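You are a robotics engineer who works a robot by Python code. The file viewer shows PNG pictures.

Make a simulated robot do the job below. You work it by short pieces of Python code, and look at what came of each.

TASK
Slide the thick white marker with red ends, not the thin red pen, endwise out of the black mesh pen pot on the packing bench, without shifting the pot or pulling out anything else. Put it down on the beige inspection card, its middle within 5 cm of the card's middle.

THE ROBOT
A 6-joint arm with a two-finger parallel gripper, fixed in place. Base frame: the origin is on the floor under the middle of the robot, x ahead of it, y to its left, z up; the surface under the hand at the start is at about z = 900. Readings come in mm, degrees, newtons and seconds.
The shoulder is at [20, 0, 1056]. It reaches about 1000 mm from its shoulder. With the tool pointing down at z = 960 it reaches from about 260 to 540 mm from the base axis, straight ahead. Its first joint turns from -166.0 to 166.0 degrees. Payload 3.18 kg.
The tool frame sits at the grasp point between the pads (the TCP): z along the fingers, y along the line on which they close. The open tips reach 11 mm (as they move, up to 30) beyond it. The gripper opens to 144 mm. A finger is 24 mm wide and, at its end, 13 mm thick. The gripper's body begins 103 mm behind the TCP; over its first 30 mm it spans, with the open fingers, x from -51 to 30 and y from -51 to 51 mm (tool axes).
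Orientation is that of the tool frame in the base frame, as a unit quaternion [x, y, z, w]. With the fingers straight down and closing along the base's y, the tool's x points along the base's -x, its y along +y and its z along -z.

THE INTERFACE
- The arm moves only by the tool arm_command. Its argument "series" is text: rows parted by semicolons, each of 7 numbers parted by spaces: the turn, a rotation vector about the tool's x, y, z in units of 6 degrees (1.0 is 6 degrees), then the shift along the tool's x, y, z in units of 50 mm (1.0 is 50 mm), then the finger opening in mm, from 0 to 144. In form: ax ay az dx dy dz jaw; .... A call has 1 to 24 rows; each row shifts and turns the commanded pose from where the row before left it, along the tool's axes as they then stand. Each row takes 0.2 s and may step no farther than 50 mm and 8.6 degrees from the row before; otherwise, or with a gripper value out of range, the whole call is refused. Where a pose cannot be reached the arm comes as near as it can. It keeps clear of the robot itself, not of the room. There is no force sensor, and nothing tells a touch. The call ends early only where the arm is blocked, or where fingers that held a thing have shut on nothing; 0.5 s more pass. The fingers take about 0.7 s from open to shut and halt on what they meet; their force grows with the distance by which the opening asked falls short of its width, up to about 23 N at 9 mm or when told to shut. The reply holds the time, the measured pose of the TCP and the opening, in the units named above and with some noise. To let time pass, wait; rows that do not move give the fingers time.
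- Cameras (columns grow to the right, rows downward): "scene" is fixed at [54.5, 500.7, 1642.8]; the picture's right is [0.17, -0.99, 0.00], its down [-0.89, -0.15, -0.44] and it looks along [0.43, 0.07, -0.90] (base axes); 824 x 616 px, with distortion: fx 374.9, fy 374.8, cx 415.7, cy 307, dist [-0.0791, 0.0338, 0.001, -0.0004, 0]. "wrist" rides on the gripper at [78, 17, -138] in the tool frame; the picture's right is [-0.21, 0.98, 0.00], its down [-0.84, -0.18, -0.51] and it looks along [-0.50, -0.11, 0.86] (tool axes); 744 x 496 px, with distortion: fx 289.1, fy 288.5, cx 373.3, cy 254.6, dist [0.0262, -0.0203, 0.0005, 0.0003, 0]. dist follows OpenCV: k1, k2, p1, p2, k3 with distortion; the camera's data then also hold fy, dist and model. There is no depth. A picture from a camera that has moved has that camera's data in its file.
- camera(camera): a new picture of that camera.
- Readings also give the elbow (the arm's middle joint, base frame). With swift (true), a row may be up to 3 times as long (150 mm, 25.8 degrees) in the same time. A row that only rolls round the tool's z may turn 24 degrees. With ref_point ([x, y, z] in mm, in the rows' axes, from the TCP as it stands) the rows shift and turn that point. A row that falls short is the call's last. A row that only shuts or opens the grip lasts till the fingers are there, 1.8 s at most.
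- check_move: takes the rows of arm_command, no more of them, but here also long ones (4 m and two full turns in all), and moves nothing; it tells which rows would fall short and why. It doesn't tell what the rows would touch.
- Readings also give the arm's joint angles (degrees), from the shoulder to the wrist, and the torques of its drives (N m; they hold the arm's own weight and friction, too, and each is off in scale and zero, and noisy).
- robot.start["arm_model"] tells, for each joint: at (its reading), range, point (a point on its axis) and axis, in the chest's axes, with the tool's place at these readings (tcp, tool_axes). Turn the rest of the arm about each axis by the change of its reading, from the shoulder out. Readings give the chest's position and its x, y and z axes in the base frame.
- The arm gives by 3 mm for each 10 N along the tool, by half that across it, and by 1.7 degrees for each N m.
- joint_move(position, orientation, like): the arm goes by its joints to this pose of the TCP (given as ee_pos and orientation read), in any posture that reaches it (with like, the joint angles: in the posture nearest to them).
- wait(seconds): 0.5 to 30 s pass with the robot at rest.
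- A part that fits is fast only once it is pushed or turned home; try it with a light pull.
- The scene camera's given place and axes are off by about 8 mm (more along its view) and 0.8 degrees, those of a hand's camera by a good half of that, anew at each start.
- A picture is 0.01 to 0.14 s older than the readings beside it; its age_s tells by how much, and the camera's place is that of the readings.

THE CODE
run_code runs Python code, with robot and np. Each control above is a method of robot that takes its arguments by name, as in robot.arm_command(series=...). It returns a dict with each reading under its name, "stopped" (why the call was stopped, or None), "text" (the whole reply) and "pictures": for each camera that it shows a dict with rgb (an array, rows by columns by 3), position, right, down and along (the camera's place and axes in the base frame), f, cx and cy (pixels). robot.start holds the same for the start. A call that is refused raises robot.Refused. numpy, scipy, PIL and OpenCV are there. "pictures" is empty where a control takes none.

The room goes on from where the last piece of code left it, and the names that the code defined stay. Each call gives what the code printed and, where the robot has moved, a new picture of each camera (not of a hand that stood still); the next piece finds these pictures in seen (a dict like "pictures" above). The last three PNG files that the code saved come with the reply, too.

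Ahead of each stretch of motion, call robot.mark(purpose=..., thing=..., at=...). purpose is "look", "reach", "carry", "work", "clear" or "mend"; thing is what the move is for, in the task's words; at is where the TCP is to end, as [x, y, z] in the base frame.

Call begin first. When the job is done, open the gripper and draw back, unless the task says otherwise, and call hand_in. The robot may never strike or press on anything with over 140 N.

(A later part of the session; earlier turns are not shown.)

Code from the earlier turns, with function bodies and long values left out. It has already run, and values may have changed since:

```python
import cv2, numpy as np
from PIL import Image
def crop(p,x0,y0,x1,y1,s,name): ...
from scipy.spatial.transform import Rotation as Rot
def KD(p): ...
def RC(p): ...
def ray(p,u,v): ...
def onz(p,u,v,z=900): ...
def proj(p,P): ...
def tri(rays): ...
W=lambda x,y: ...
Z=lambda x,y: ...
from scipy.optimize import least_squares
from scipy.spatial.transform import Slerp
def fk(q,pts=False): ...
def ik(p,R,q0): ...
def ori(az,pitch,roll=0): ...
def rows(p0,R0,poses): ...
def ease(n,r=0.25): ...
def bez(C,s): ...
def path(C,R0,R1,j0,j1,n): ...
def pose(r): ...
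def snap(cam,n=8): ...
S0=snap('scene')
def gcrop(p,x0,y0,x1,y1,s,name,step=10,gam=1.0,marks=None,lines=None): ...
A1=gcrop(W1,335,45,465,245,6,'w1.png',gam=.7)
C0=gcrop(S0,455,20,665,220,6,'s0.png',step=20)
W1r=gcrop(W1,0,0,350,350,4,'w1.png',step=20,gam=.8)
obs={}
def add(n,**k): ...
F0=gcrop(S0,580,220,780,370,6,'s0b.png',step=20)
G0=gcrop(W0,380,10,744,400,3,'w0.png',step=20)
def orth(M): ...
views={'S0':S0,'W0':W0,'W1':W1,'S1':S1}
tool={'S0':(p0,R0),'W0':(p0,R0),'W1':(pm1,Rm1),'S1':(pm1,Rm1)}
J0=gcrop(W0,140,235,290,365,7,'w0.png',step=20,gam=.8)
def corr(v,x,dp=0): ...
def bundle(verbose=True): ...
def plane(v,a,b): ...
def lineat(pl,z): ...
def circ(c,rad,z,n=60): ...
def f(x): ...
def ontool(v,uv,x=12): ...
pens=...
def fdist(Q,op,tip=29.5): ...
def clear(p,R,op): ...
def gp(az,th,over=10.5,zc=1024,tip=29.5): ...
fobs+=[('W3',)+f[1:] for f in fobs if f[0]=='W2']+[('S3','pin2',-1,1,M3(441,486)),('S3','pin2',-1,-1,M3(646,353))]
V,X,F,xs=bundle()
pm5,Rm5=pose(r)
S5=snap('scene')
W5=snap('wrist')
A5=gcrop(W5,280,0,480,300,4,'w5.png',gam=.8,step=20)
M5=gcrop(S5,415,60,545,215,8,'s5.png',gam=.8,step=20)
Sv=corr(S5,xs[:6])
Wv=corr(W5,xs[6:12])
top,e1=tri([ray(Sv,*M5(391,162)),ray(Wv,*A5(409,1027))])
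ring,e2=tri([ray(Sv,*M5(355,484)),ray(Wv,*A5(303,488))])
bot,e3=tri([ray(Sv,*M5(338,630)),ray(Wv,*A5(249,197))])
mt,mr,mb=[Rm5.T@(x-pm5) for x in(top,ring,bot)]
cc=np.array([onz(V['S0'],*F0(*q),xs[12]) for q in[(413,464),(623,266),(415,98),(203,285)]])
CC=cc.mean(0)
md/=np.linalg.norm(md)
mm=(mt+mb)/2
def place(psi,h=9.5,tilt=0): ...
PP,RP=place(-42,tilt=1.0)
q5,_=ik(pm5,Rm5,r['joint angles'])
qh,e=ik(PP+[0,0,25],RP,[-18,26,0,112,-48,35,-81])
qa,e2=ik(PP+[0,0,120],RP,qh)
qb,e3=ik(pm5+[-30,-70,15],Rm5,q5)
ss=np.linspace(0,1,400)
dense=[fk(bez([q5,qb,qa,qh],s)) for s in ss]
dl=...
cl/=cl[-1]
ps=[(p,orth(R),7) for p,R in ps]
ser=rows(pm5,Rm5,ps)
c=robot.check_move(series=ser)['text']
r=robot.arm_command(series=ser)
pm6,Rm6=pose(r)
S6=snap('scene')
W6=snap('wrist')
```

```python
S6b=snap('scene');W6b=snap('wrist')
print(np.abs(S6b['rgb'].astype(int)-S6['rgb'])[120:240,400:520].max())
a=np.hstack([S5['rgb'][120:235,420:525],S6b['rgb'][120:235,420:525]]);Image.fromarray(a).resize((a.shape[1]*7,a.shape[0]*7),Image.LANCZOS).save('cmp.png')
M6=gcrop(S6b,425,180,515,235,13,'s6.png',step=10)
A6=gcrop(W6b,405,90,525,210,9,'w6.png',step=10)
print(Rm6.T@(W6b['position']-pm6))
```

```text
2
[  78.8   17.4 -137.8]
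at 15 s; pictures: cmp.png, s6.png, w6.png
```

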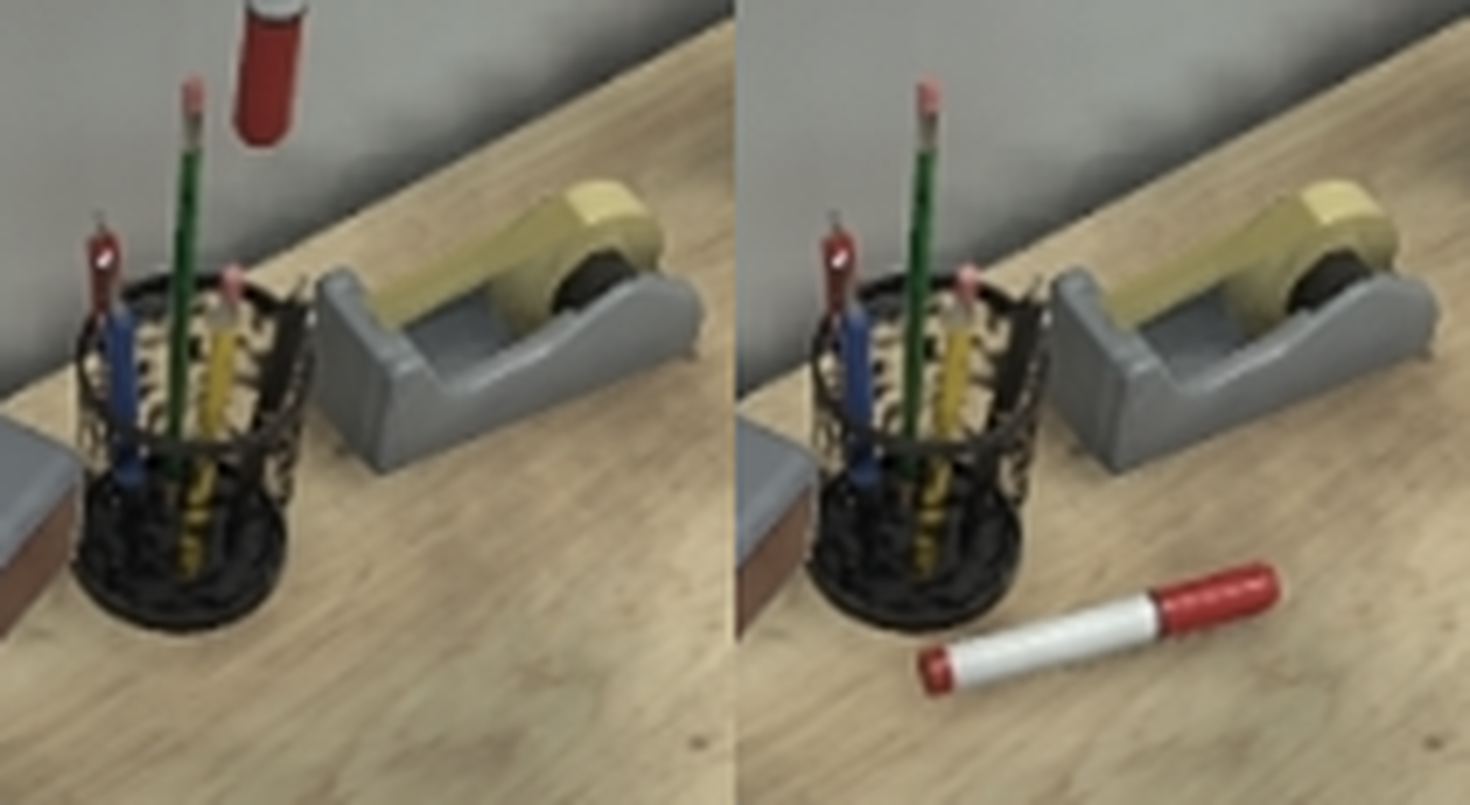

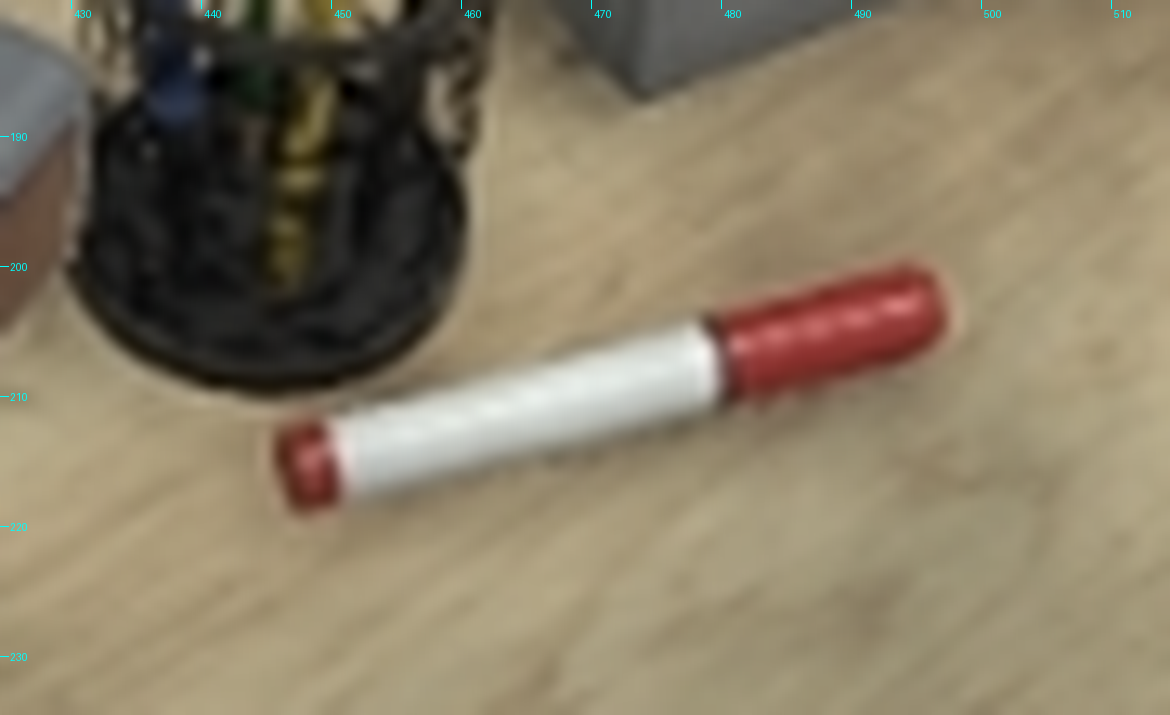

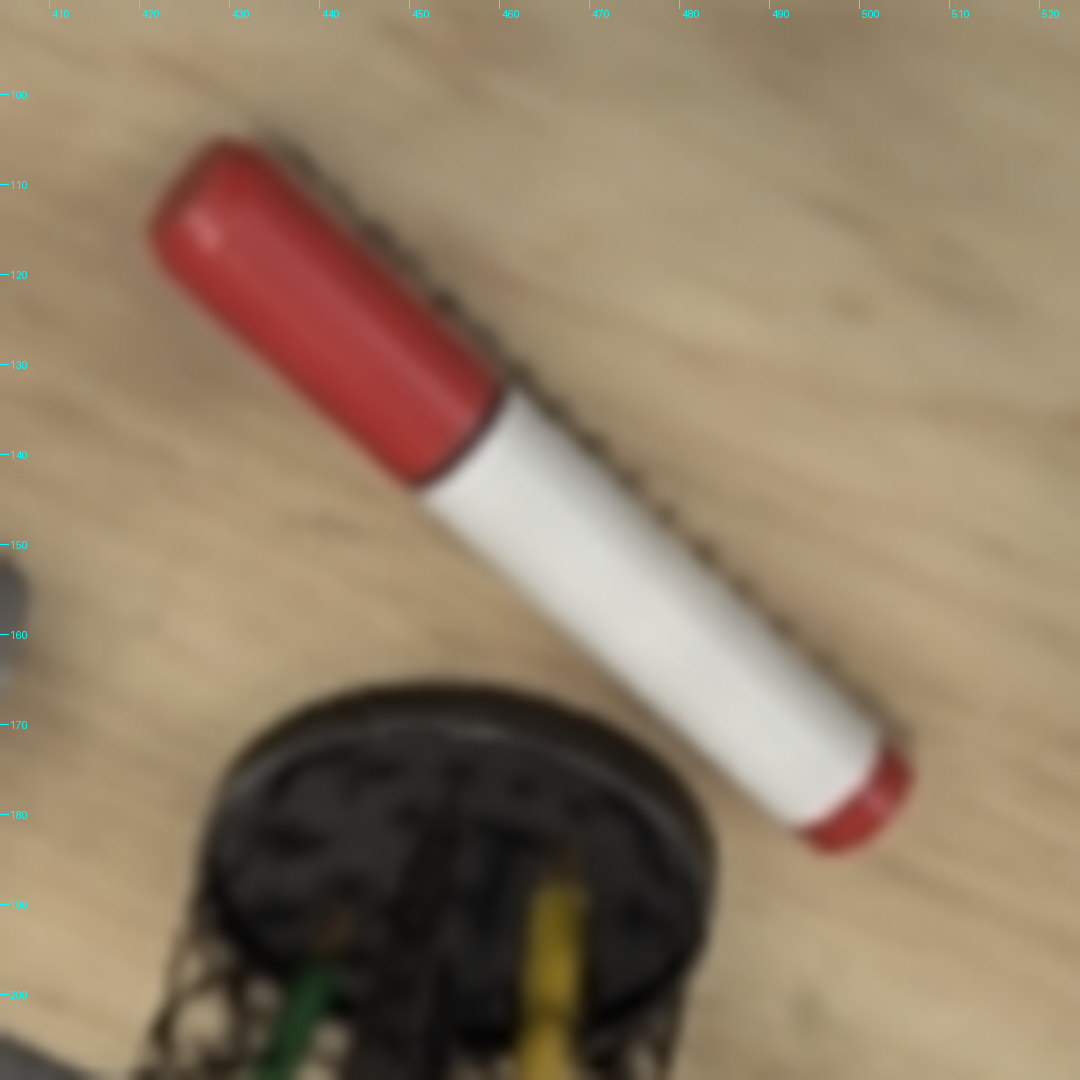

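```python
A6w=lambda X,Y:(180+X/3-.5,Y/3-.5)
views['W6']=W6b;views['S6']=S6b;tool['W6']=tool['S6']=(pm6,Rm6)
add('b_k1',W6=A6w(395,188));add('b_p1',W6=A6w(229,291));add('sb1',W6=A6w(1057,704));add('yellow',W6=A6w(836,879))
add('mcap',S6=M6(940,298),W6=A6(183,184));add('mtail',S6=M6(287,471),W6=A6(868,808));add('mring',S6=M6(722,361),W6=A6(457,434))
fobs+=[]
V,X,F,xs=bundle()
for k in('mcap','mring','mtail'): print(k,X[k],onz(V['W6'],*obs[k]['W6'],xs[12]+9),onz(V['S6'],*obs[k]['S6'],xs[12]+9))
d=X['mtail']-X['mcap'];print(np.linalg.norm(d),np.degrees(np.arctan2(d[1],d[0])),F)
Cm=(X['mtail']+X['mcap'])/2;azm=np.degrees(np.arctan2(d[1],d[0]))-90
for th in(55,58,60,63):
    R=ori(azm,th);p=Cm-R@[6,0,8];print(th,p,ik(p,R,[-34,55,0,50,0,45,0]),ik(p-R[:,2]*35,R,[-34,55,0,50,0,45,0]),ik(p+[0,0,30],R,[-34,55,0,50,0,45,0]))
    print({k:R.T@(v-p) for k,v in dict(yellow=X['yellow'],black=X['black'],scanner=X['sw2'],scanlow=X['sw3'],potbase=np.array([723.5,525,905]),potrim=np.array([723.5,525,996])).items()})
```

```text
res green S0 [ 0.8 -0.3]
  res black W2 [0.1 0.8]
  res black W3 [ 0.1 -0.8]
  res blue S0 [0.5 0.8]
  res blue W1 [0.5 0.8]
  res sw3 W1 [ 0.1 -0.8]
  res heel0 W0 1 1 [0.4 1.5]
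  res tip2 W2 1 1 [ 0.5 -0.9]
  res heel2 W2 1 1 [ 1.1 -0.6]
  res heel2 W3 -1 1 [-0.9  0.6]
  res pin2 S3 -1 1 [-0.6 -1.2]
  res pin2 S3 -1 -1 [-0.8 -0.6]
scene [  9.   -1.  -11.7  -0.6   0.1   0.3] wrist [-3.3  1.5 -5.1 -0.2  0.   0.2] bench 900.5246495400488 cost 69.0456296218743 
 [[ 0.6  1.5  0.3  0.   0.   0. ]
 [-1.8 -1.3 -0.6  0.   0.1  0.1]
 [ 1.5 -1.   0.7 -0.1 -0.1 -0.1]
 [-0.6  1.   0.4  0.   0.  -0.1]
 [-0.2  0.2 -1.5  0.  -0.   0. ]]
mcap [722.5 391.3 912. ] [723.6 392.8 909.5] [725.3 391.1 909.5]
mring [698.3 432.9 914.4] [700.4 436.9 909.5] [702.  432.3 909.5]
mtail [659.7 512.8 910.7] [660.  514.  909.5] [660.8 512.8 909.5]
136.72469252665974 117.30906005051378 {'tip0': array([11.8, 72.2,  9.2]), 'tip1': array([11.7, 38.8, 25.9]), 'heel0': array([ 11.4,  73.9, -46.9]), 'heel1': array([ 11.3,  40.1, -31.3]), 'pin0': array([ 13.2,  86.2, -51.1]), 'pin1': array([ 13.2,  52.9, -34.9]), 'tip2': array([11.7, 13.7, 26.5]), 'heel2': array([ 11.2,  14.8, -30.4]), 'pin2': array([ 13.2,  27.9, -33.9])}
55 [691.4 452.2 921.3] (array([-35.5,  53.9,   0. ,  62.9,  -9.7,  28.9,  15.3]), 0.0) (array([-35.8,  48.7,   0. ,  68.2, -10.1,  28.7,  15.8]), 0.0) (array([-35.5,  52.1,   0. ,  61.2,  -8.8,  32.3,  14.2]), 0.0)
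{'yellow': array([-104.1,   58.8, -113.7]), 'black': array([-102.3,   24.7,  -80.1]), 'scanner': array([ -48.7,  135.8, -164.4]), 'scanlow': array([ -31.8,  135.8, -140.3]), 'potbase': array([-41.4,  50. ,  48.9]), 'potrim': array([-93.6,  50. , -25.6])}
58 [691.8 452.4 921.3] (array([-35.4,  55.6,   0. ,  57.9,  -7.4,  35. ,  12.9]), 0.0) (array([-35.6,  50.5,   0. ,  63.1,  -7.7,  34.9,  13.3]), 0.0) (array([-35.4,  54. ,   0. ,  56. ,  -6.8,  38.5,  12.2]), 0.0)
{'yellow': array([ -97.6,   58.8, -119.3]), 'black': array([-97.6,  24.7, -85.7]), 'scanner': array([ -39.6,  135.8, -167.1]), 'scanlow': array([ -24. ,  135.8, -142.1]), 'potbase': array([-43.5,  50. ,  46.4]), 'potrim': array([-91.7,  50. , -30.8])}
60 [692.2 452.6 921.3] (array([-35.3,  57. ,   0. ,  54.2,  -6.3,  39.2,  11.8]), 0.0) (array([-35.5,  52. ,   0. ,  59.2,  -6.4,  39.2,  12.1]), 0.0) (array([-35.3,  55.5,   0. ,  52.1,  -5.8,  42.8,  11.2]), 0.0)
{'yellow': array([ -93.1,   58.8, -122.8]), 'black': array([-94.3,  24.7, -89.2]), 'scanner': array([ -33.4,  135.8, -168.5]), 'scanlow': array([ -18.8,  135.8, -143. ]), 'potbase': array([-44.8,  50. ,  44.6]), 'potrim': array([-90.3,  50. , -34.2])}
63 [692.6 452.8 921.2] (array([-35.1,  59.5,   0. ,  47.9,  -4.9,  45.9,  10.4]), 0.0) (array([-35.3,  54.5,   0. ,  52.8,  -5. ,  46.1,  10.6]), 0.0) (array([-35.1,  58.3,   0. ,  45.2,  -4.6,  49.8,   9.9]), 0.0)
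{'yellow': array([ -86.1,   58.8, -127.8]), 'black': array([-89. ,  24.7, -94.4]), 'scanner': array([ -24.2,  135.8, -170.4]), 'scanlow': array([ -10.8,  135.8, -144.1]), 'potbase': array([-46.6,  50. ,  41.9]), 'potrim': array([-87.9,  50. , -39.2])}
at 15 s; pictures: none, as the robot has not moved
```

```python
OB={'pot':np.vstack([circ((723.5,525),42,z) for z in np.linspace(901,998,12)]),
'pens':np.vstack([np.linspace(a,b,40) for a,b,_ in pens.values()]),
'scanner':np.array([[x,y,z] for x,y in np.linspace([528,572],[592,541],10) for z in np.linspace(1040,1095,8)]),
'tape':np.array([[x,y,z] for x,y in np.linspace([770,455],[858,335],14) for z in np.linspace(900,975,6)]),
'scale':np.array([[x,y,922] for x,y in np.linspace([420,468],[585,310],14)])}
def hclear(p,R,op):
    tip=27.5-(0 if op<80 else (op-80)/64*16.5)+2;out={}
    for k,P in OB.items():
        Q=(P-p)@R;lo=np.array([-55,-55,-270]);hi=np.array([45,55,-103])
        db=np.linalg.norm(np.maximum(np.maximum(lo-Q,Q-hi),0),axis=1).min();dc=np.linalg.norm(Q-[85,18,-150],axis=1).min()-28
        out[k]=int(min(fdist(Q,op,tip).min(),db,dc))
    return out
RM=ori(azm,60);PM=np.r_[Cm[:2]+[.7,.5],909.5]-RM@[6,0,8];print(PM)
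PH=PM-RM[:,2]*30
ss_=ease(15)
sl=Slerp([0,1],Rot.from_matrix([Rm6,RM]))
ps=[(bez([pm6,PH-RM[:,2]*105,PH],s),sl(np.sin(min(1,s/.92)*np.pi/2)).as_matrix(),min(144,14+130*s/.6)) for s in ss_]
for pp,RR,j in ps: print(pp,round(j),hclear(pp,RR,j))
print(hclear(PM,RM,144))
ser=rows(pm6,Rm6,ps);c=robot.check_move(series=ser)['text'];print(c)
assert 'every row' in c and min(min(hclear(*x).values()) for x in ps)>12
robot.mark(purpose='mend',thing='thick white marker with red ends, fallen on the bench',at=PH.tolist())
r=robot.arm_command(series=ser);print(r['text'])
pm7,Rm7=pose(r);print(RM.T@(pm7-PH),np.degrees(Rot.from_matrix(RM.T@Rm7).as_rotvec()))
S7=snap('scene');W7=snap('wrist')
M7=gcrop(S7,420,170,530,250,11,'s7.png',step=10)
A7=gcrop(W7,220,140,560,310,4,'w7.png',step=20)
```

```text
[692.9 453.1 919.4]
[ 670.9  333.9 1123.1] 18 {'pot': 163, 'pens': 147, 'scanner': 194, 'tape': 181, 'scale': 185}
[ 667.5  342.3 1114.5] 28 {'pot': 151, 'pens': 137, 'scanner': 181, 'tape': 172, 'scale': 174}
[ 663.2  354.2 1101.9] 43 {'pot': 133, 'pens': 123, 'scanner': 162, 'tape': 160, 'scale': 163}
[ 659.2  367.1 1087.3] 61 {'pot': 115, 'pens': 109, 'scanner': 141, 'tape': 147, 'scale': 154}
[ 656.4  379.1 1072.7] 78 {'pot': 97, 'pens': 97, 'scanner': 120, 'tape': 134, 'scale': 149}
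[ 654.8  390.2 1058. ] 96 {'pot': 85, 'pens': 86, 'scanner': 100, 'tape': 126, 'scale': 148}
[ 654.2  400.5 1043.4] 114 {'pot': 75, 'pens': 77, 'scanner': 80, 'tape': 119, 'scale': 150}
[ 654.8  409.9 1028.7] 131 {'pot': 65, 'pens': 70, 'scanner': 62, 'tape': 113, 'scale': 149}
[ 656.5  418.4 1014. ] 144 {'pot': 57, 'pens': 63, 'scanner': 46, 'tape': 107, 'scale': 141}
[659.4 425.9 999.3] 144 {'pot': 48, 'pens': 56, 'scanner': 37, 'tape': 99, 'scale': 134}
[663.4 432.7 984.6] 144 {'pot': 40, 'pens': 50, 'scanner': 33, 'tape': 92, 'scale': 121}
[668.5 438.5 969.9] 144 {'pot': 32, 'pens': 45, 'scanner': 36, 'tape': 86, 'scale': 108}
[673.9 442.8 957.2] 144 {'pot': 26, 'pens': 40, 'scanner': 44, 'tape': 79, 'scale': 96}
[678.  445.3 948.5] 144 {'pot': 22, 'pens': 37, 'scanner': 51, 'tape': 74, 'scale': 89}
[679.5 446.2 945.4] 144 {'pot': 20, 'pens': 36, 'scanner': 54, 'tape': 72, 'scale': 86}
{'pot': 8, 'pens': 25, 'scanner': 69, 'tape': 58, 'scale': 67}
every row is in reach
t: 18.5
ee_pos: [679.6, 446.6, 946.2]
orientation: [-0.226, 0.939, 0.059, 0.252]
gripper_width: 143.7
joint angles: [-35.5, 53.0, 0.0, 58.2, -6.9, 39.3, 12.7]
joint torques: [1.59, -29.59, 0.02, -8.84, -0.04, -0.99, -0.02]
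elbow: [294.8, 195.3, 1261.7]
joints allow a turn about the tool's z of: [160.0, -180.0]
chest position: [-0.5, 0.4, 1055.1]
chest axes: [[1.0, 0.0, 0.0], [0.0, 1.0, 0.0], [0.0, 0.0, 1.0]]
[-0.6  0.3 -0.6] [ 0.3 -0.   0.2]
at 18 s; pictures: scene, wrist, s7.png, w7.png
```

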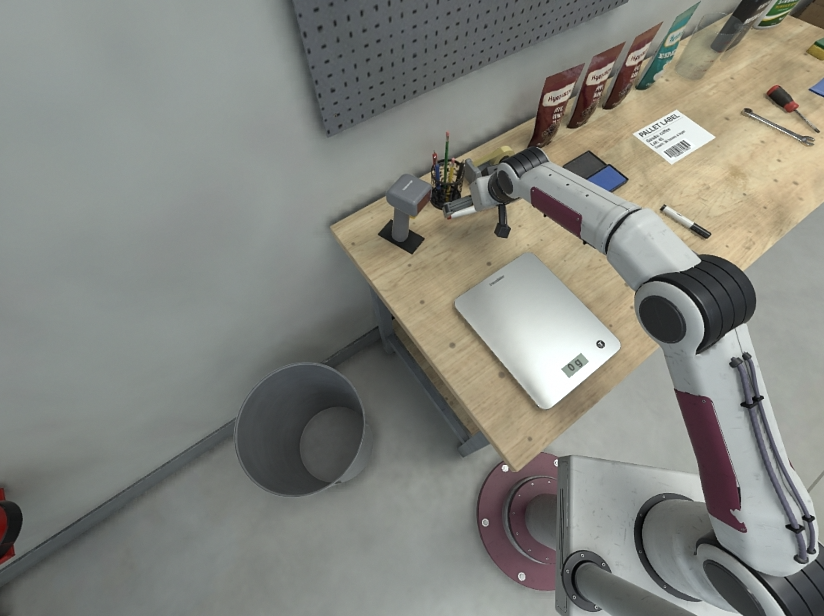

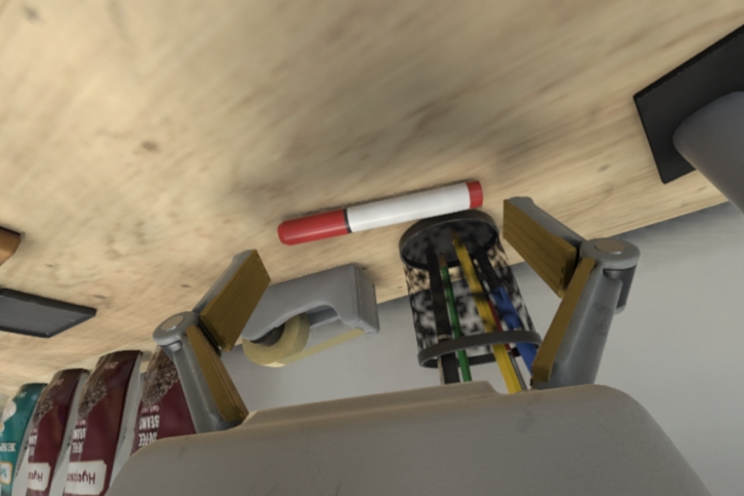

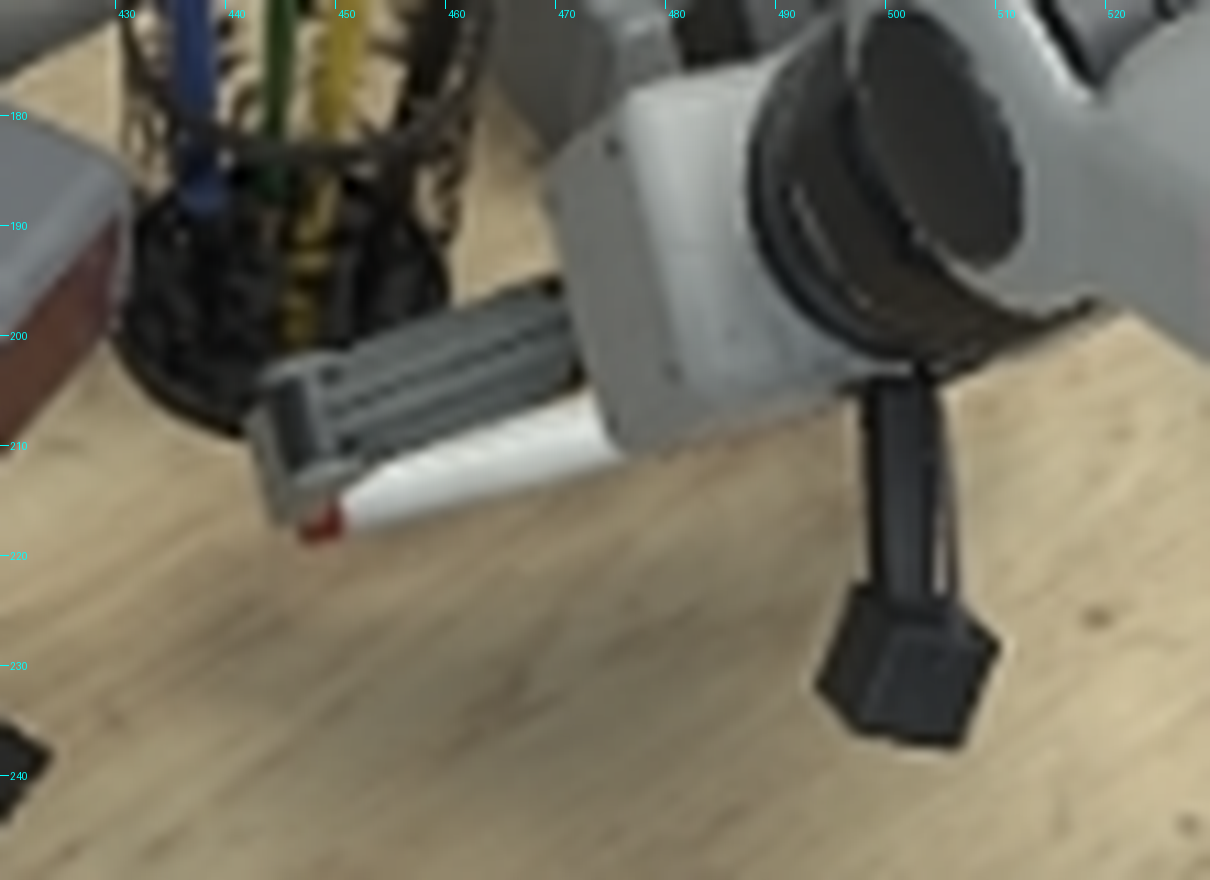

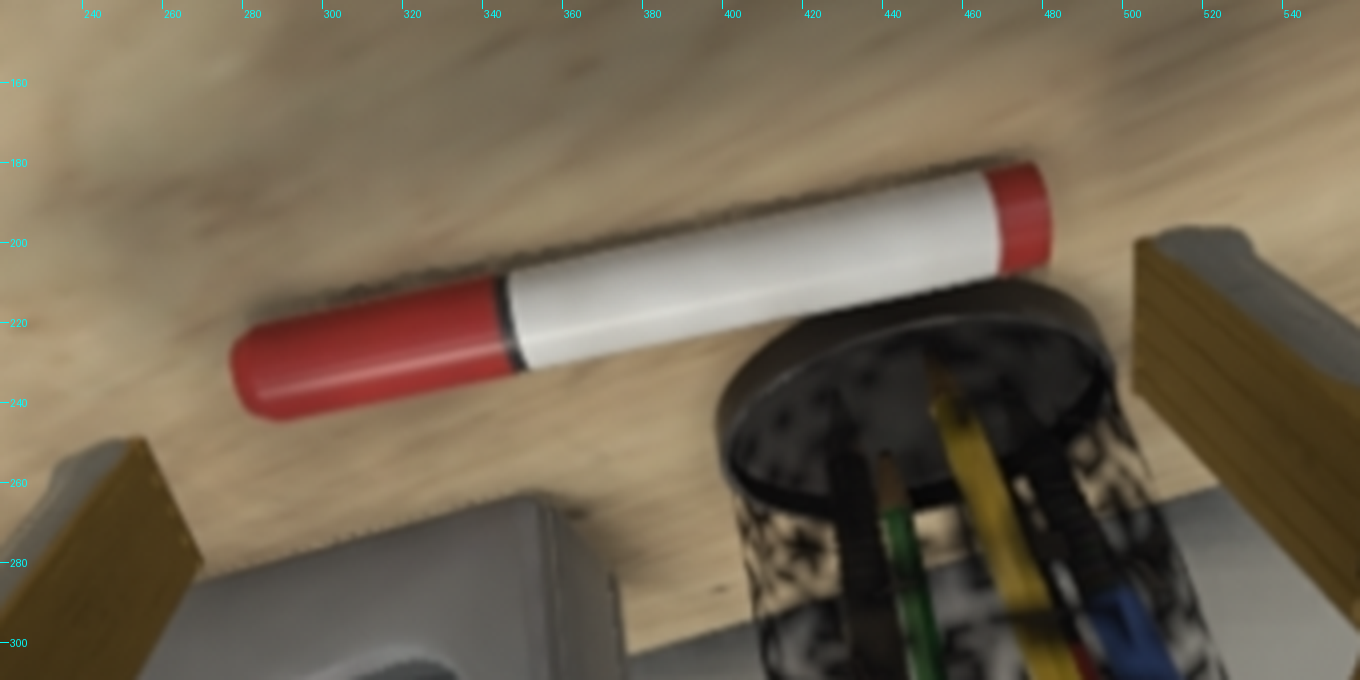

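```python
def dark(p,u,v,w=7):
    g=cv2.GaussianBlur(p['rgb'].astype(float).mean(2),(0,0),.7)[v-w:v+w+1,u-w:u+w+1];d=np.maximum((np.median(g)+g.min())/2-g,0)
    yy,xx=np.mgrid[v-w:v+w+1,u-w:u+w+1];return (float((d*xx).sum()/d.sum()),float((d*yy).sum()/d.sum()))
views['W7']=W7;tool['W7']=(pm7,Rm7);print(Rm7.T@(W7['position']-pm7))
Vp=corr(W7,xs[6:12])
k9=dark(S0,519,226,3);P=onz(V['S0'],*k9,xs[12]);print(k9,proj(Vp,P),proj(V['W6'],P),dark(W7,150,146,10),dark(W6b,463,24))
add('b_k9',S0=k9,W7=dark(W7,150,146,10),W6=dark(W6b,463,24))
add('b_k10',W7=A7(721,590),W1=A1(80,527));add('b_k11',W7=A7(576,514),W1=W1r(1296,432))
add('mcap',W7=A7(246,379));add('mtail',W7=A7(1038,212));add('mring',W7=A7(510,324))
fobs+=[('W7',)+f[1:] for f in fobs if f[0]=='W0']
V,X,F,xs=bundle()
print(F['tip0'])
for k in('mcap','mring','mtail'): print(k,X[k],Rm7.T@(X[k]-pm7))
print('lowest corners',[pm7+Rm7@(F['tip0']*[1,s,1]) for s in(1,-1)])
print('pad tips seen',ontool('W7',G0(370,568),11.8),ontool('W7',J0(811,96),11.8))
```

```text
[  78.5   16.9 -137. ]
(519.3653576642805, 225.60707185617207) [[146.6 144.7]] [[463.   24.2]] (149.21629626188792, 145.92560073965885) (463.09199272915527, 24.517521955456726)
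  res green S0 [ 0.9 -0.3]
  res b_corner S0 [ 0.2 -0.7]
  res black W2 [0.1 0.8]
  res black W3 [ 0.1 -0.8]
  res blue S0 [0.6 0.8]
  res blue W1 [0.5 0.8]
  res sw3 W1 [ 0.1 -0.8]
  res mring S6 [-0.7  0.1]
  res heel0 W0 1 1 [0.4 1.2]
  res tip2 W2 1 1 [ 0.4 -1. ]
  res heel2 W2 1 1 [ 1.1 -0.7]
  res heel2 W3 -1 1 [-0.9  0.7]
  res pin2 S3 -1 1 [-0.5 -1.2]
  res heel0 W7 1 1 [0.5 1.3]
scene [  8.8  -1.  -13.   -0.6   0.1   0.3] wrist [-3.3  1.2 -4.5 -0.1  0.1  0.2] bench 899.6810856319854 cost 79.2075088854599 
 [[ 0.5  1.6 -0.1  0.   0.   0. ]
 [-1.9 -1.5 -0.6 -0.   0.2  0.1]
 [ 1.5 -1.3  0.9 -0.1 -0.1 -0.1]
 [-0.6  0.8  0.5  0.   0.  -0.1]
 [-0.4  0.2 -0.9  0.   0.   0. ]
 [ 0.4  0.3 -0.3  0.1 -0.   0. ]]
[11.9 72.3  9.7]
mcap [724.4 393.4 909.1] [  5.1 -67.6  40.2]
mring [700.  435.3 910.9] [  6.4 -19.2  37.1]
mtail [660.7 513.6 909.2] [ 6.6 68.4 38.7]
lowest corners [array([641.9, 508.5, 931.6]), array([707.6, 379.7, 932. ])]
pad tips seen [11.8 72.5 10.4] [ 11.8 -72.5  10.3]
at 18 s; pictures: none, as the robot has not moved
```

```python
G=pm7+Rm7@np.array([0,0.3,32.0])
ps=path([pm7,G],Rm7,Rm7,144,144,5)
robot.mark(purpose='mend',thing='thick white marker with red ends, fallen on the bench',at=G.tolist())
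r=robot.arm_command(series=rows(pm7,Rm7,ps));print(r['text'])
pm8,Rm8=pose(r);print(Rm7.T@(pm8-G))
S8=snap('scene');W8=snap('wrist')
A8=gcrop(W8,200,160,580,330,4,'w8.png',step=20)
for k in('mcap','mring','mtail'): print(k,Rm8.T@(X[k]-pm8))
```

```text
t: 19.8
ee_pos: [693.3, 453.5, 916.2]
orientation: [-0.225, 0.94, 0.058, 0.251]
gripper_width: 143.7
joint angles: [-35.3, 57.6, 0.0, 53.8, -6.7, 39.1, 12.4]
joint torques: [1.59, -30.58, -0.3, -9.69, -0.13, -1.05, -0.01]
elbow: [308.9, 202.3, 1233.1]
joints allow a turn about the tool's z of: [160.0, -180.0]
chest position: [-0.5, 0.4, 1055.1]
chest axes: [[1.0, 0.0, 0.0], [0.0, 1.0, 0.0], [0.0, 0.0, 1.0]]
[ 1.7 -0.3  1.7]
mcap [  3.2 -67.6   6.7]
mring [  4.7 -19.3   3.5]
mtail [ 5.  68.4  4.9]
at 20 s; pictures: scene, wrist, w8.png
```

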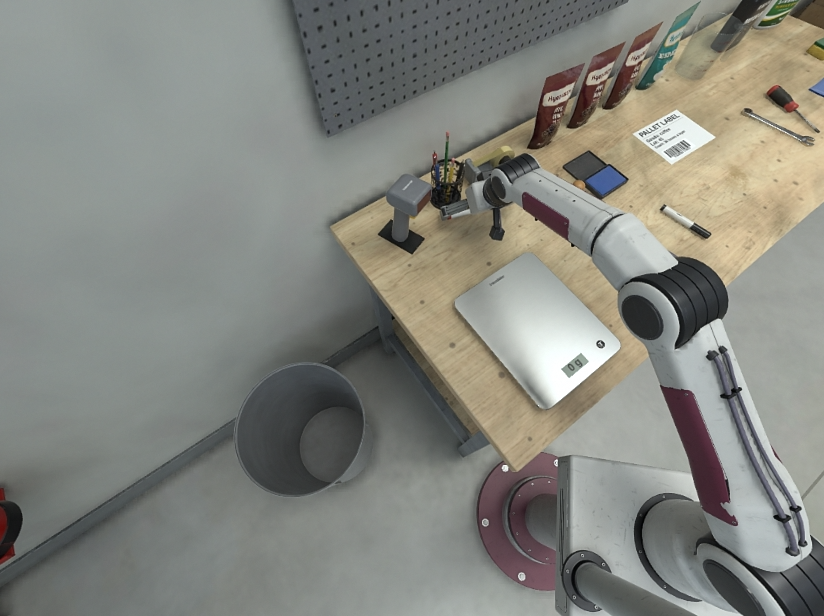

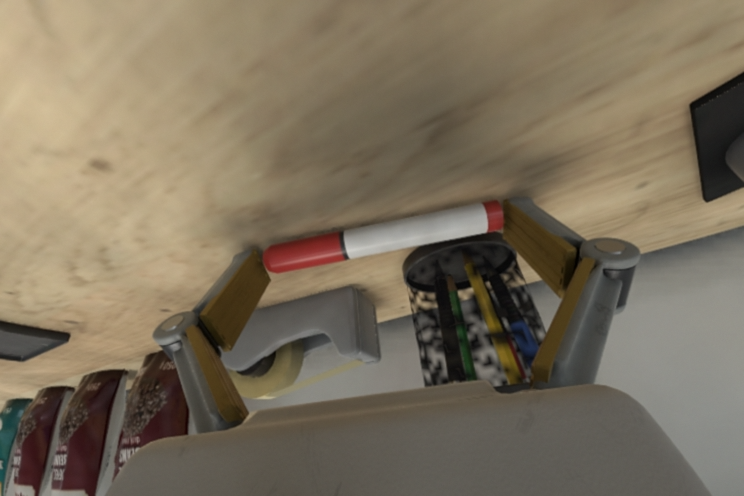

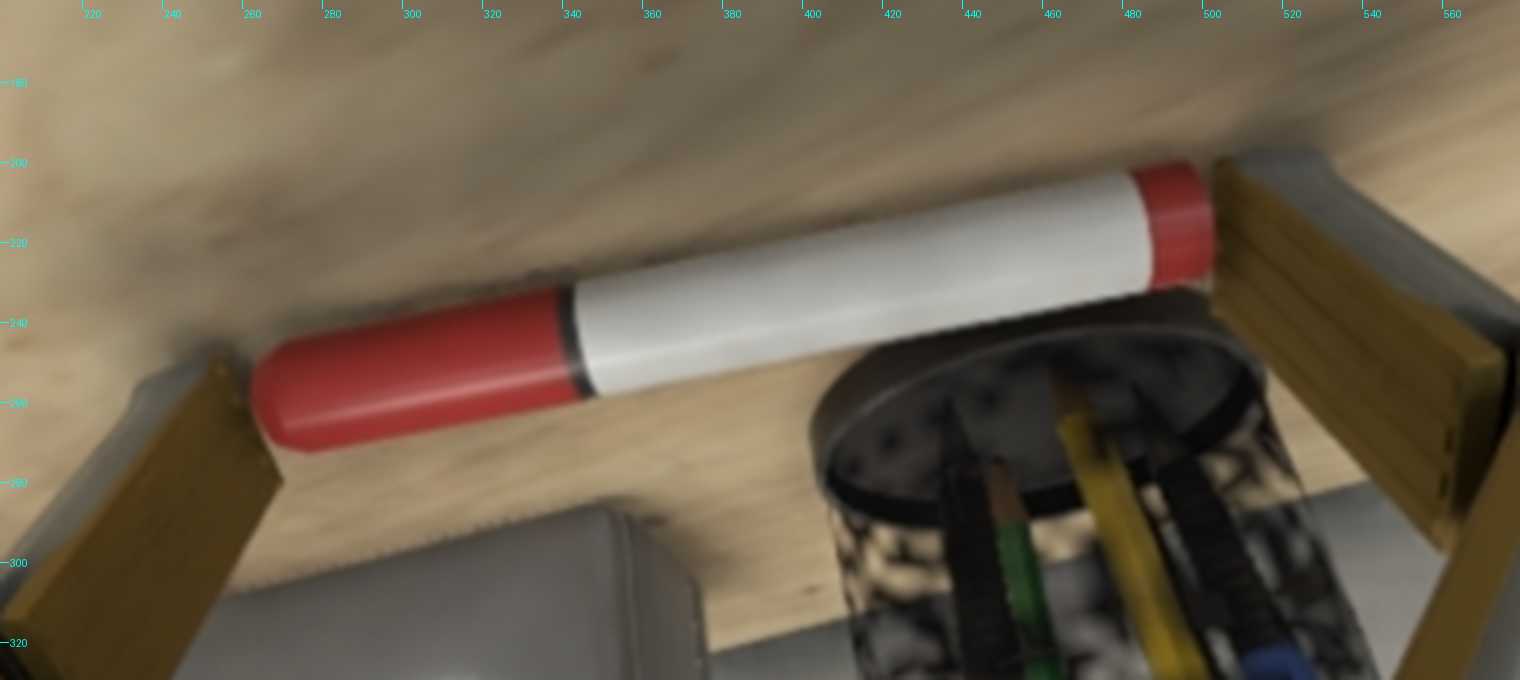

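```python
views['W8']=W8;tool['W8']=(pm8,Rm8);print(Rm8.T@(W8['position']-pm8))
add('b_k9',W8=dark(W8,99,165,12));add('b_k10',W8=A8(812,591));add('b_k11',W8=A8(656,520))
add('mcap',W8=A8(270,402));add('mtail',W8=A8(1194,220));add('mring',W8=A8(577,341))
fobs+=[('W8',)+f[1:] for f in fobs if f[0]=='W0']
V,X,F,xs=bundle(False)
print(F['tip0'])
for k in('mcap','mring','mtail'): print(k,X[k],Rm8.T@(X[k]-pm8),proj(V['W8'],X[k])[0]-obs[k]['W8'])
print('lowest corners',[pm8+Rm8@(F['tip0']*[1,s,1]) for s in(1,-1)])
```

```text
[  78.9   15.2 -137.8]
scene [  8.1  -1.  -12.7  -0.6   0.1   0.3] wrist [-3.   1.2 -4.4 -0.1  0.   0.2] bench 898.9416145893886 cost 95.22415601235505 
 [[ 0.4  1.8 -0.3  0.  -0.   0. ]
 [-2.2 -1.5 -0.4 -0.   0.2  0.1]
 [ 1.3 -1.5  1.  -0.2 -0.1 -0.1]
 [-0.8  0.6  0.7  0.  -0.  -0.1]
 [-0.9  0.1 -1.   0.   0.   0. ]
 [ 0.2  0.5 -0.4  0.1 -0.   0.1]
 [ 1.4  0.1  0.   0.  -0.  -0. ]]
[11.9 72.3  9.6]
mcap [725.1 393.4 908.1] [  3.2 -68.    7.9] [0.1 0.3]
mring [700.9 435.7 909.3] [  4.5 -19.3   5.4] [-0.   0.7]
mtail [661.3 514.2 908.2] [ 4.8 68.6  6.2] [0.3 0.1]
lowest corners [array([655.7, 515.5, 901.6]), array([721.1, 386.4, 902.2])]
at 20 s; pictures: none, as the robot has not moved
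```

```python
robot.mark(purpose='mend',thing='thick white marker with red ends, fallen on the bench',at=pm8.tolist())
r=robot.arm_command(series='0 0 0 0 0 0 128');print(r['text'])
pm9,Rm9=pose(r)
W9=snap('wrist')
A9=gcrop(W9,200,160,580,330,4,'w9.png',step=20)
cc=np.array([onz(V['S0'],*F0(*q),xs[12]) for q in[(413,464),(623,266),(415,98),(203,285)]]);CC=cc.mean(0);print(cc,CC)
print('scale',[onz(V['S0'],*q,922) for q in [(454,302),(529,250),(622,345)]],'stamp',[onz(V['S0'],*C0(*q),903) for q in[(622,1105),(667,1145),(770,1070)]],'other marker',onz(V['S0'],*W(938,325),908),onz(V['S0'],*W(1078,408),908))
```

```text
t: 20.5
ee_pos: [693.2, 453.2, 918.8]
orientation: [-0.226, 0.939, 0.06, 0.252]
gripper_width: 135.0
joint angles: [-35.3, 57.5, 0.0, 53.8, -6.4, 39.2, 12.1]
joint torques: [1.03, -28.82, 0.13, -8.44, -0.18, -0.7, 0.08]
elbow: [309.3, 204.0, 1238.3]
joints allow a turn about the tool's z of: [160.0, -180.0]
chest position: [-0.5, 0.4, 1055.1]
chest axes: [[1.0, 0.0, 0.0], [0.0, 1.0, 0.0], [0.0, 0.0, 1.0]]
[[517.   21.5 898.9]
 [625.2 -77.  898.9]
 [696.    0.7 898.9]
 [585.5  99.1 898.9]] [605.9  11.1 898.9]
scale [array([418.3, 468.3, 922. ]), array([582.4, 309.6, 922. ]), array([376. , 105.2, 922. ])] stamp [array([755.3, 232.5, 903. ]), array([736.3, 213.3, 903. ]), array([787.5, 166.7, 903. ])] other marker [787.2 -41.2 908. ] [ 717.1 -150.7  908. ]
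at 21 s; pictures: scene, wrist, w9.png
```

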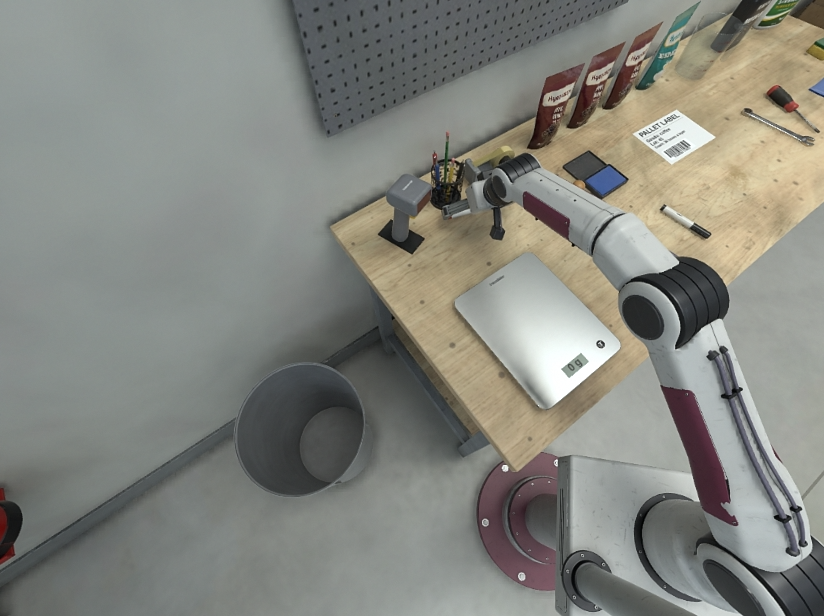

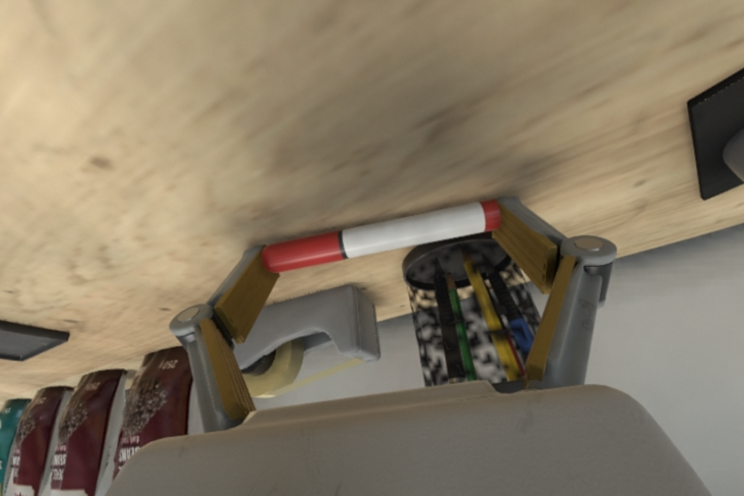

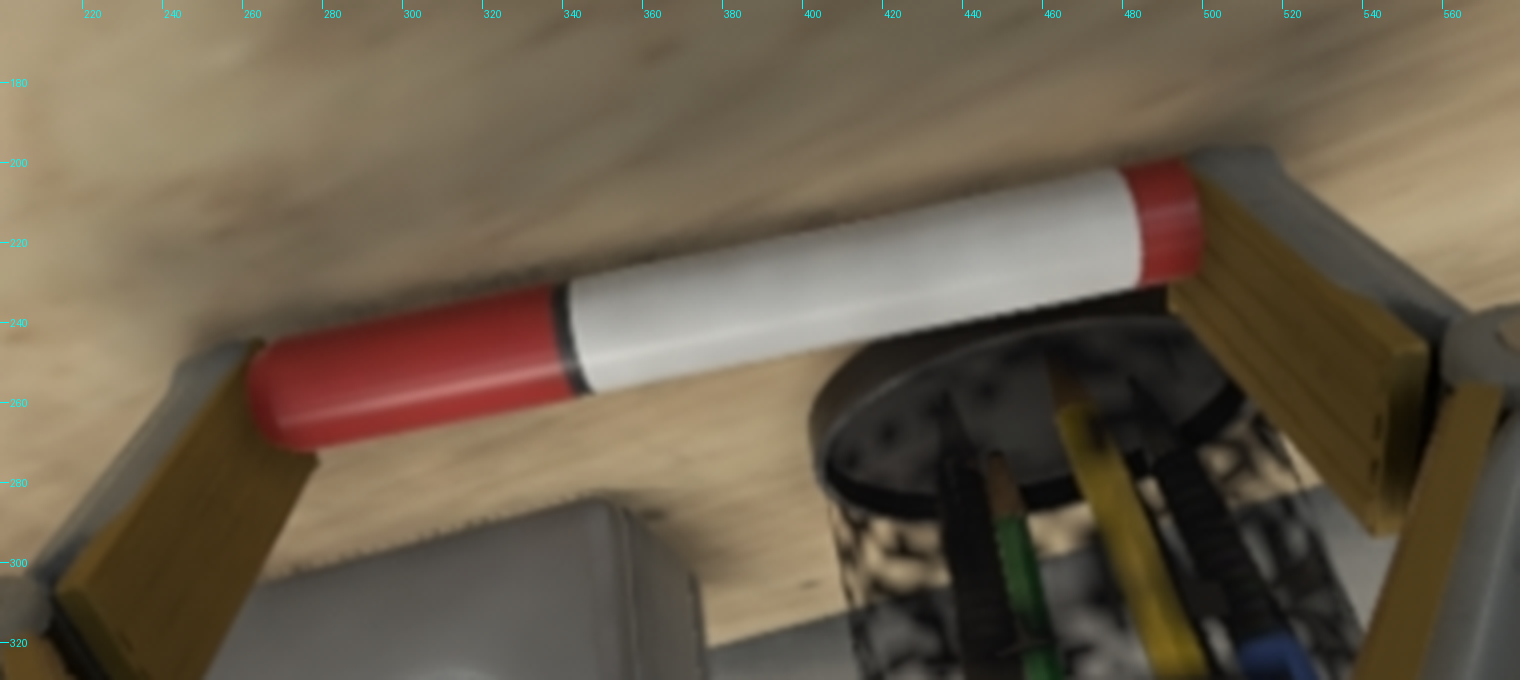

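```python
mc=Rm8.T@((X['mcap']+X['mtail'])/2-(pm8+[0,0,2]))
RE=Rot.from_euler('z',-12,degrees=True).as_matrix()@Rm8
PE=np.r_[CC[:2]-(RE@mc)[:2],920.0];print(PE)
Cs=[pm8,pm8+[-8,-6,45],pm8+[-15,-30,45],PE+[4,25,40],PE+[0,0,40],PE]
ss=np.linspace(0,1,600);D_=np.array([bez(Cs,s) for s in ss]);cl=np.r_[0,np.cumsum(np.linalg.norm(np.diff(D_,axis=0),axis=1))];cl/=cl[-1]
sl=Slerp([0,1],Rot.from_matrix([Rm8,RE]))
ps=[(bez(Cs,np.interp(u,cl,ss)),sl(np.clip((u-.03)/.85,0,1)).as_matrix(),128) for u in ease(24,.45)]
OB['stamp']=np.array([[x,y,z] for x,y in [(755,232),(736,213),(760,190),(787,167)] for z in np.linspace(900,970,8)])
for pp,RR,j in ps[::2]: print(pp,hclear(pp,RR,135))
ser=rows(pm8,Rm8,ps);c=robot.check_move(series=ser)['text'];print(c)
assert 'every row' in c and min(min(hclear(p,R,135).values()) for p,R,j in ps[4:])>12
robot.mark(purpose='carry',thing='thick white marker with red ends, to the beige inspection card',at=PE.tolist())
r=robot.arm_command(series=ser);print(r['text'])
pm10,Rm10=pose(r);print(pm10-PE)
S10=snap('scene');W10=snap('wrist')
A10=gcrop(W10,200,160,580,330,4,'w10.png',step=20)
print(W9['position'],W10['position'],W8['position'])
```

```text
[606.   10.8 920. ]
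[692.9 453.2 918.3] {'pot': 3, 'pens': 23, 'scanner': 68, 'tape': 56, 'scale': 66, 'stamp': 133}
[689.3 446.8 933.5] {'pot': 7, 'pens': 25, 'scanner': 72, 'tape': 63, 'scale': 77, 'stamp': 129}
[681.6 418.5 946.9] {'pot': 24, 'pens': 40, 'scanner': 74, 'tape': 87, 'scale': 85, 'stamp': 109}
[672.3 374.3 953.2] {'pot': 55, 'pens': 75, 'scanner': 101, 'tape': 109, 'scale': 93, 'stamp': 80}
[661.9 320.7 956.4] {'pot': 102, 'pens': 120, 'scanner': 146, 'tape': 133, 'scale': 82, 'stamp': 48}
[651.  262.6 957.8] {'pot': 157, 'pens': 174, 'scanner': 200, 'tape': 171, 'scale': 44, 'stamp': 43}
[640.3 203.8 957.8] {'pot': 214, 'pens': 230, 'scanner': 256, 'tape': 212, 'scale': 43, 'stamp': 87}
[629.8 145.6 956.6] {'pot': 271, 'pens': 287, 'scanner': 313, 'tape': 253, 'scale': 91, 'stamp': 109}
[620.2  91.8 953.8] {'pot': 325, 'pens': 341, 'scanner': 365, 'tape': 290, 'scale': 141, 'stamp': 126}
[612.3  47.2 948.5] {'pot': 369, 'pens': 385, 'scanner': 410, 'tape': 322, 'scale': 182, 'stamp': 151}
[607.1  17.2 937.4] {'pot': 399, 'pens': 416, 'scanner': 441, 'tape': 346, 'scale': 211, 'stamp': 174}
[606.   10.8 922.2] {'pot': 406, 'pens': 424, 'scanner': 450, 'tape': 351, 'scale': 217, 'stamp': 179}
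every row is in reach
t: 25.8
ee_pos: [609.1, 9.7, 919.9]
orientation: [-0.126, 0.958, 0.034, 0.256]
gripper_width: 135.0
joint angles: [3.1, 27.8, 0.0, 112.8, 40.6, 13.9, -55.5]
joint torques: [1.84, -20.34, 0.13, -6.95, 0.21, -0.63, 0.0]
elbow: [237.3, -12.1, 1386.5]
joints allow a turn about the tool's z of: [230.0, -120.0]
chest position: [-0.5, 0.4, 1055.1]
chest axes: [[1.0, 0.0, 0.0], [0.0, 1.0, 0.0], [0.0, 0.0, 1.0]]
[ 3.1 -1.1 -0.1]
[563.3 406.3 999.3] [471.3 -10.2 998.8] [564.1 405.4 996.4]
at 26 s; pictures: scene, wrist, w10.png
```

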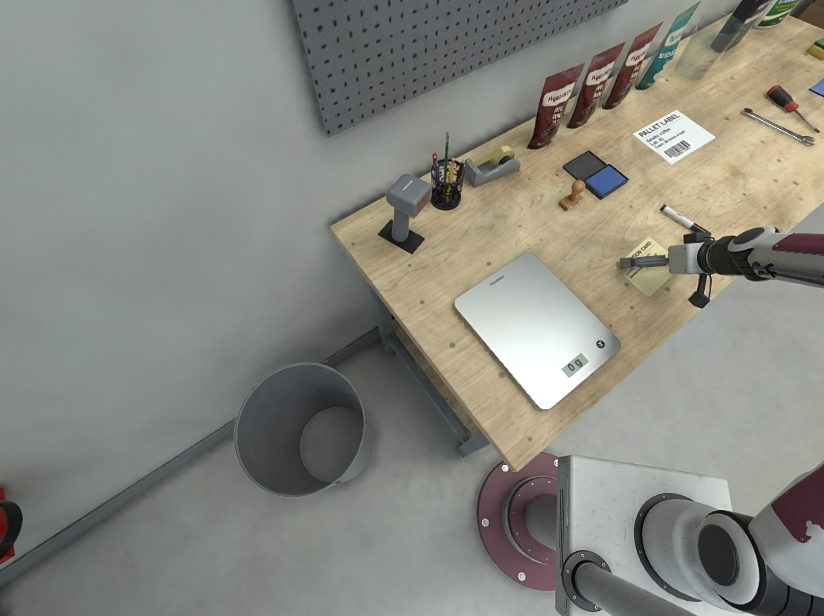

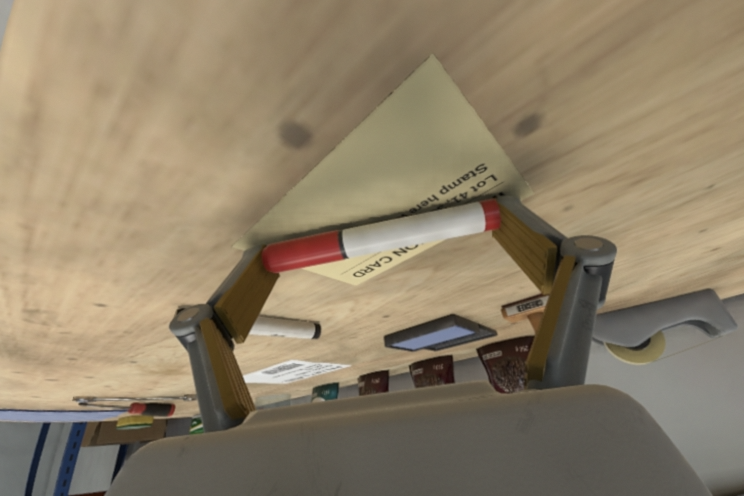

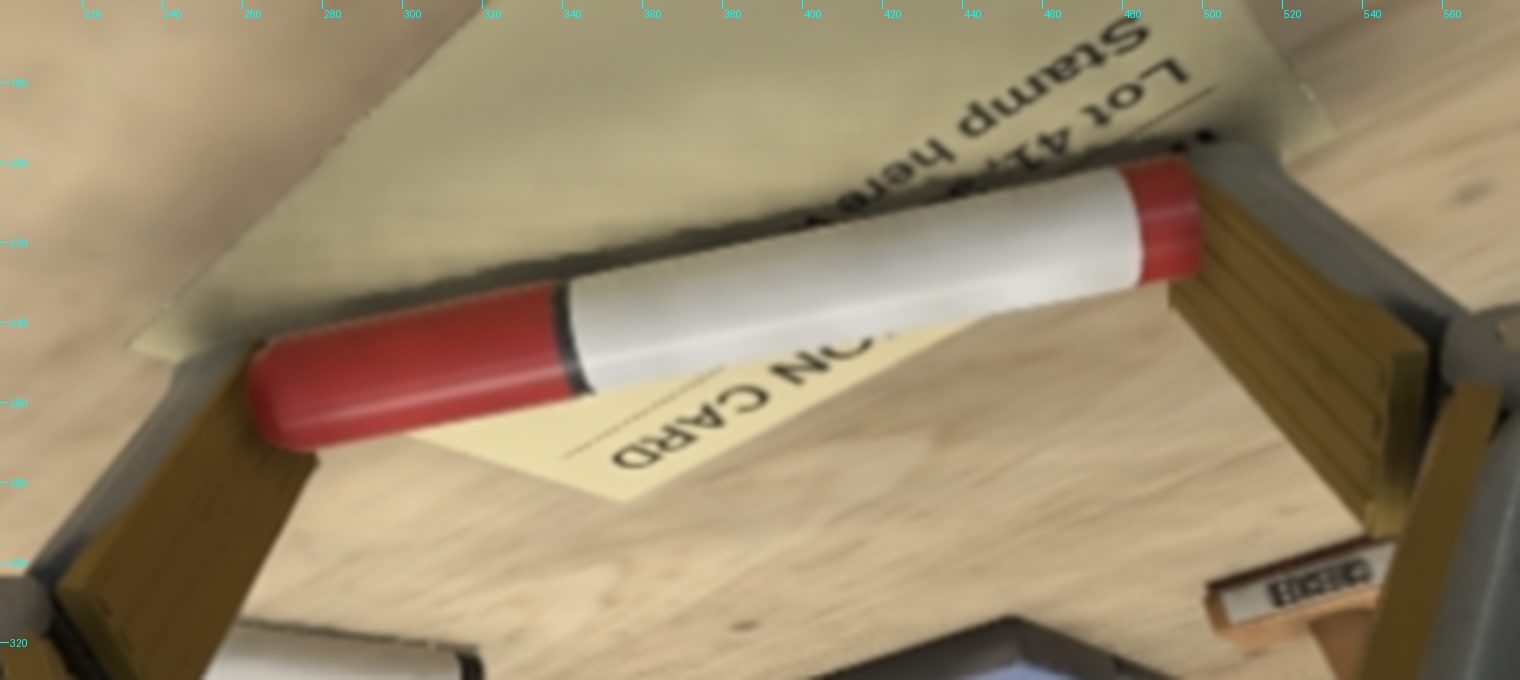

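```python
Wv=corr(W10,xs[6:12])
uv=[(432.3,52.5),A10(128,347),A10(626,503),A10(1337,132)]
s=least_squares(lambda d:(proj(corr(W10,xs[6:12],d),cc)-uv).ravel(),np.zeros(3));print(s.x,s.fun)
h=(pm10+s.x+Rm10@mc)-CC;print('marker middle from card middle',h)
assert h[2]<13
robot.mark(purpose='clear',thing='thick white marker with red ends',at=(pm10-Rm10[:,2]*140).tolist())
ps=path([pm10,pm10-Rm10[:,2]*140],Rm10,Rm10,144,144,9)
ser='0 0 0 0 0 0 144; '+rows(pm10,Rm10,ps)
c=robot.check_move(series=ser)['text'];print(c);assert 'every row' in c
r=robot.arm_command(series=ser);print(r['text'])
S11=snap('scene');W11=snap('wrist')
M11=gcrop(S11,590,200,730,330,8,'s11.png',step=20)
```

```text
[ 1.6  0.9 -0.7] [ 0.   1.2 -1.1 -1.  -0.6 -0.4  1.3 -0.9]
marker middle from card middle [ 4.7 -0.1 10.2]
every row is in reach
t: 28.8
ee_pos: [541.0, -9.3, 1039.5]
orientation: [-0.126, 0.958, 0.034, 0.256]
gripper_width: 143.9
joint angles: [6.3, 9.4, 0.0, 116.8, 23.3, 27.5, -39.6]
joint torques: [1.45, -14.66, -0.06, -8.72, 0.14, -0.69, 0.08]
elbow: [119.5, -10.5, 1439.2]
joints allow a turn about the tool's z of: [210.0, -130.0]
chest position: [-0.5, 0.4, 1055.1]
chest axes: [[1.0, 0.0, 0.0], [0.0, 1.0, 0.0], [0.0, 0.0, 1.0]]
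at 29 s; pictures: scene, wrist, s11.png
```

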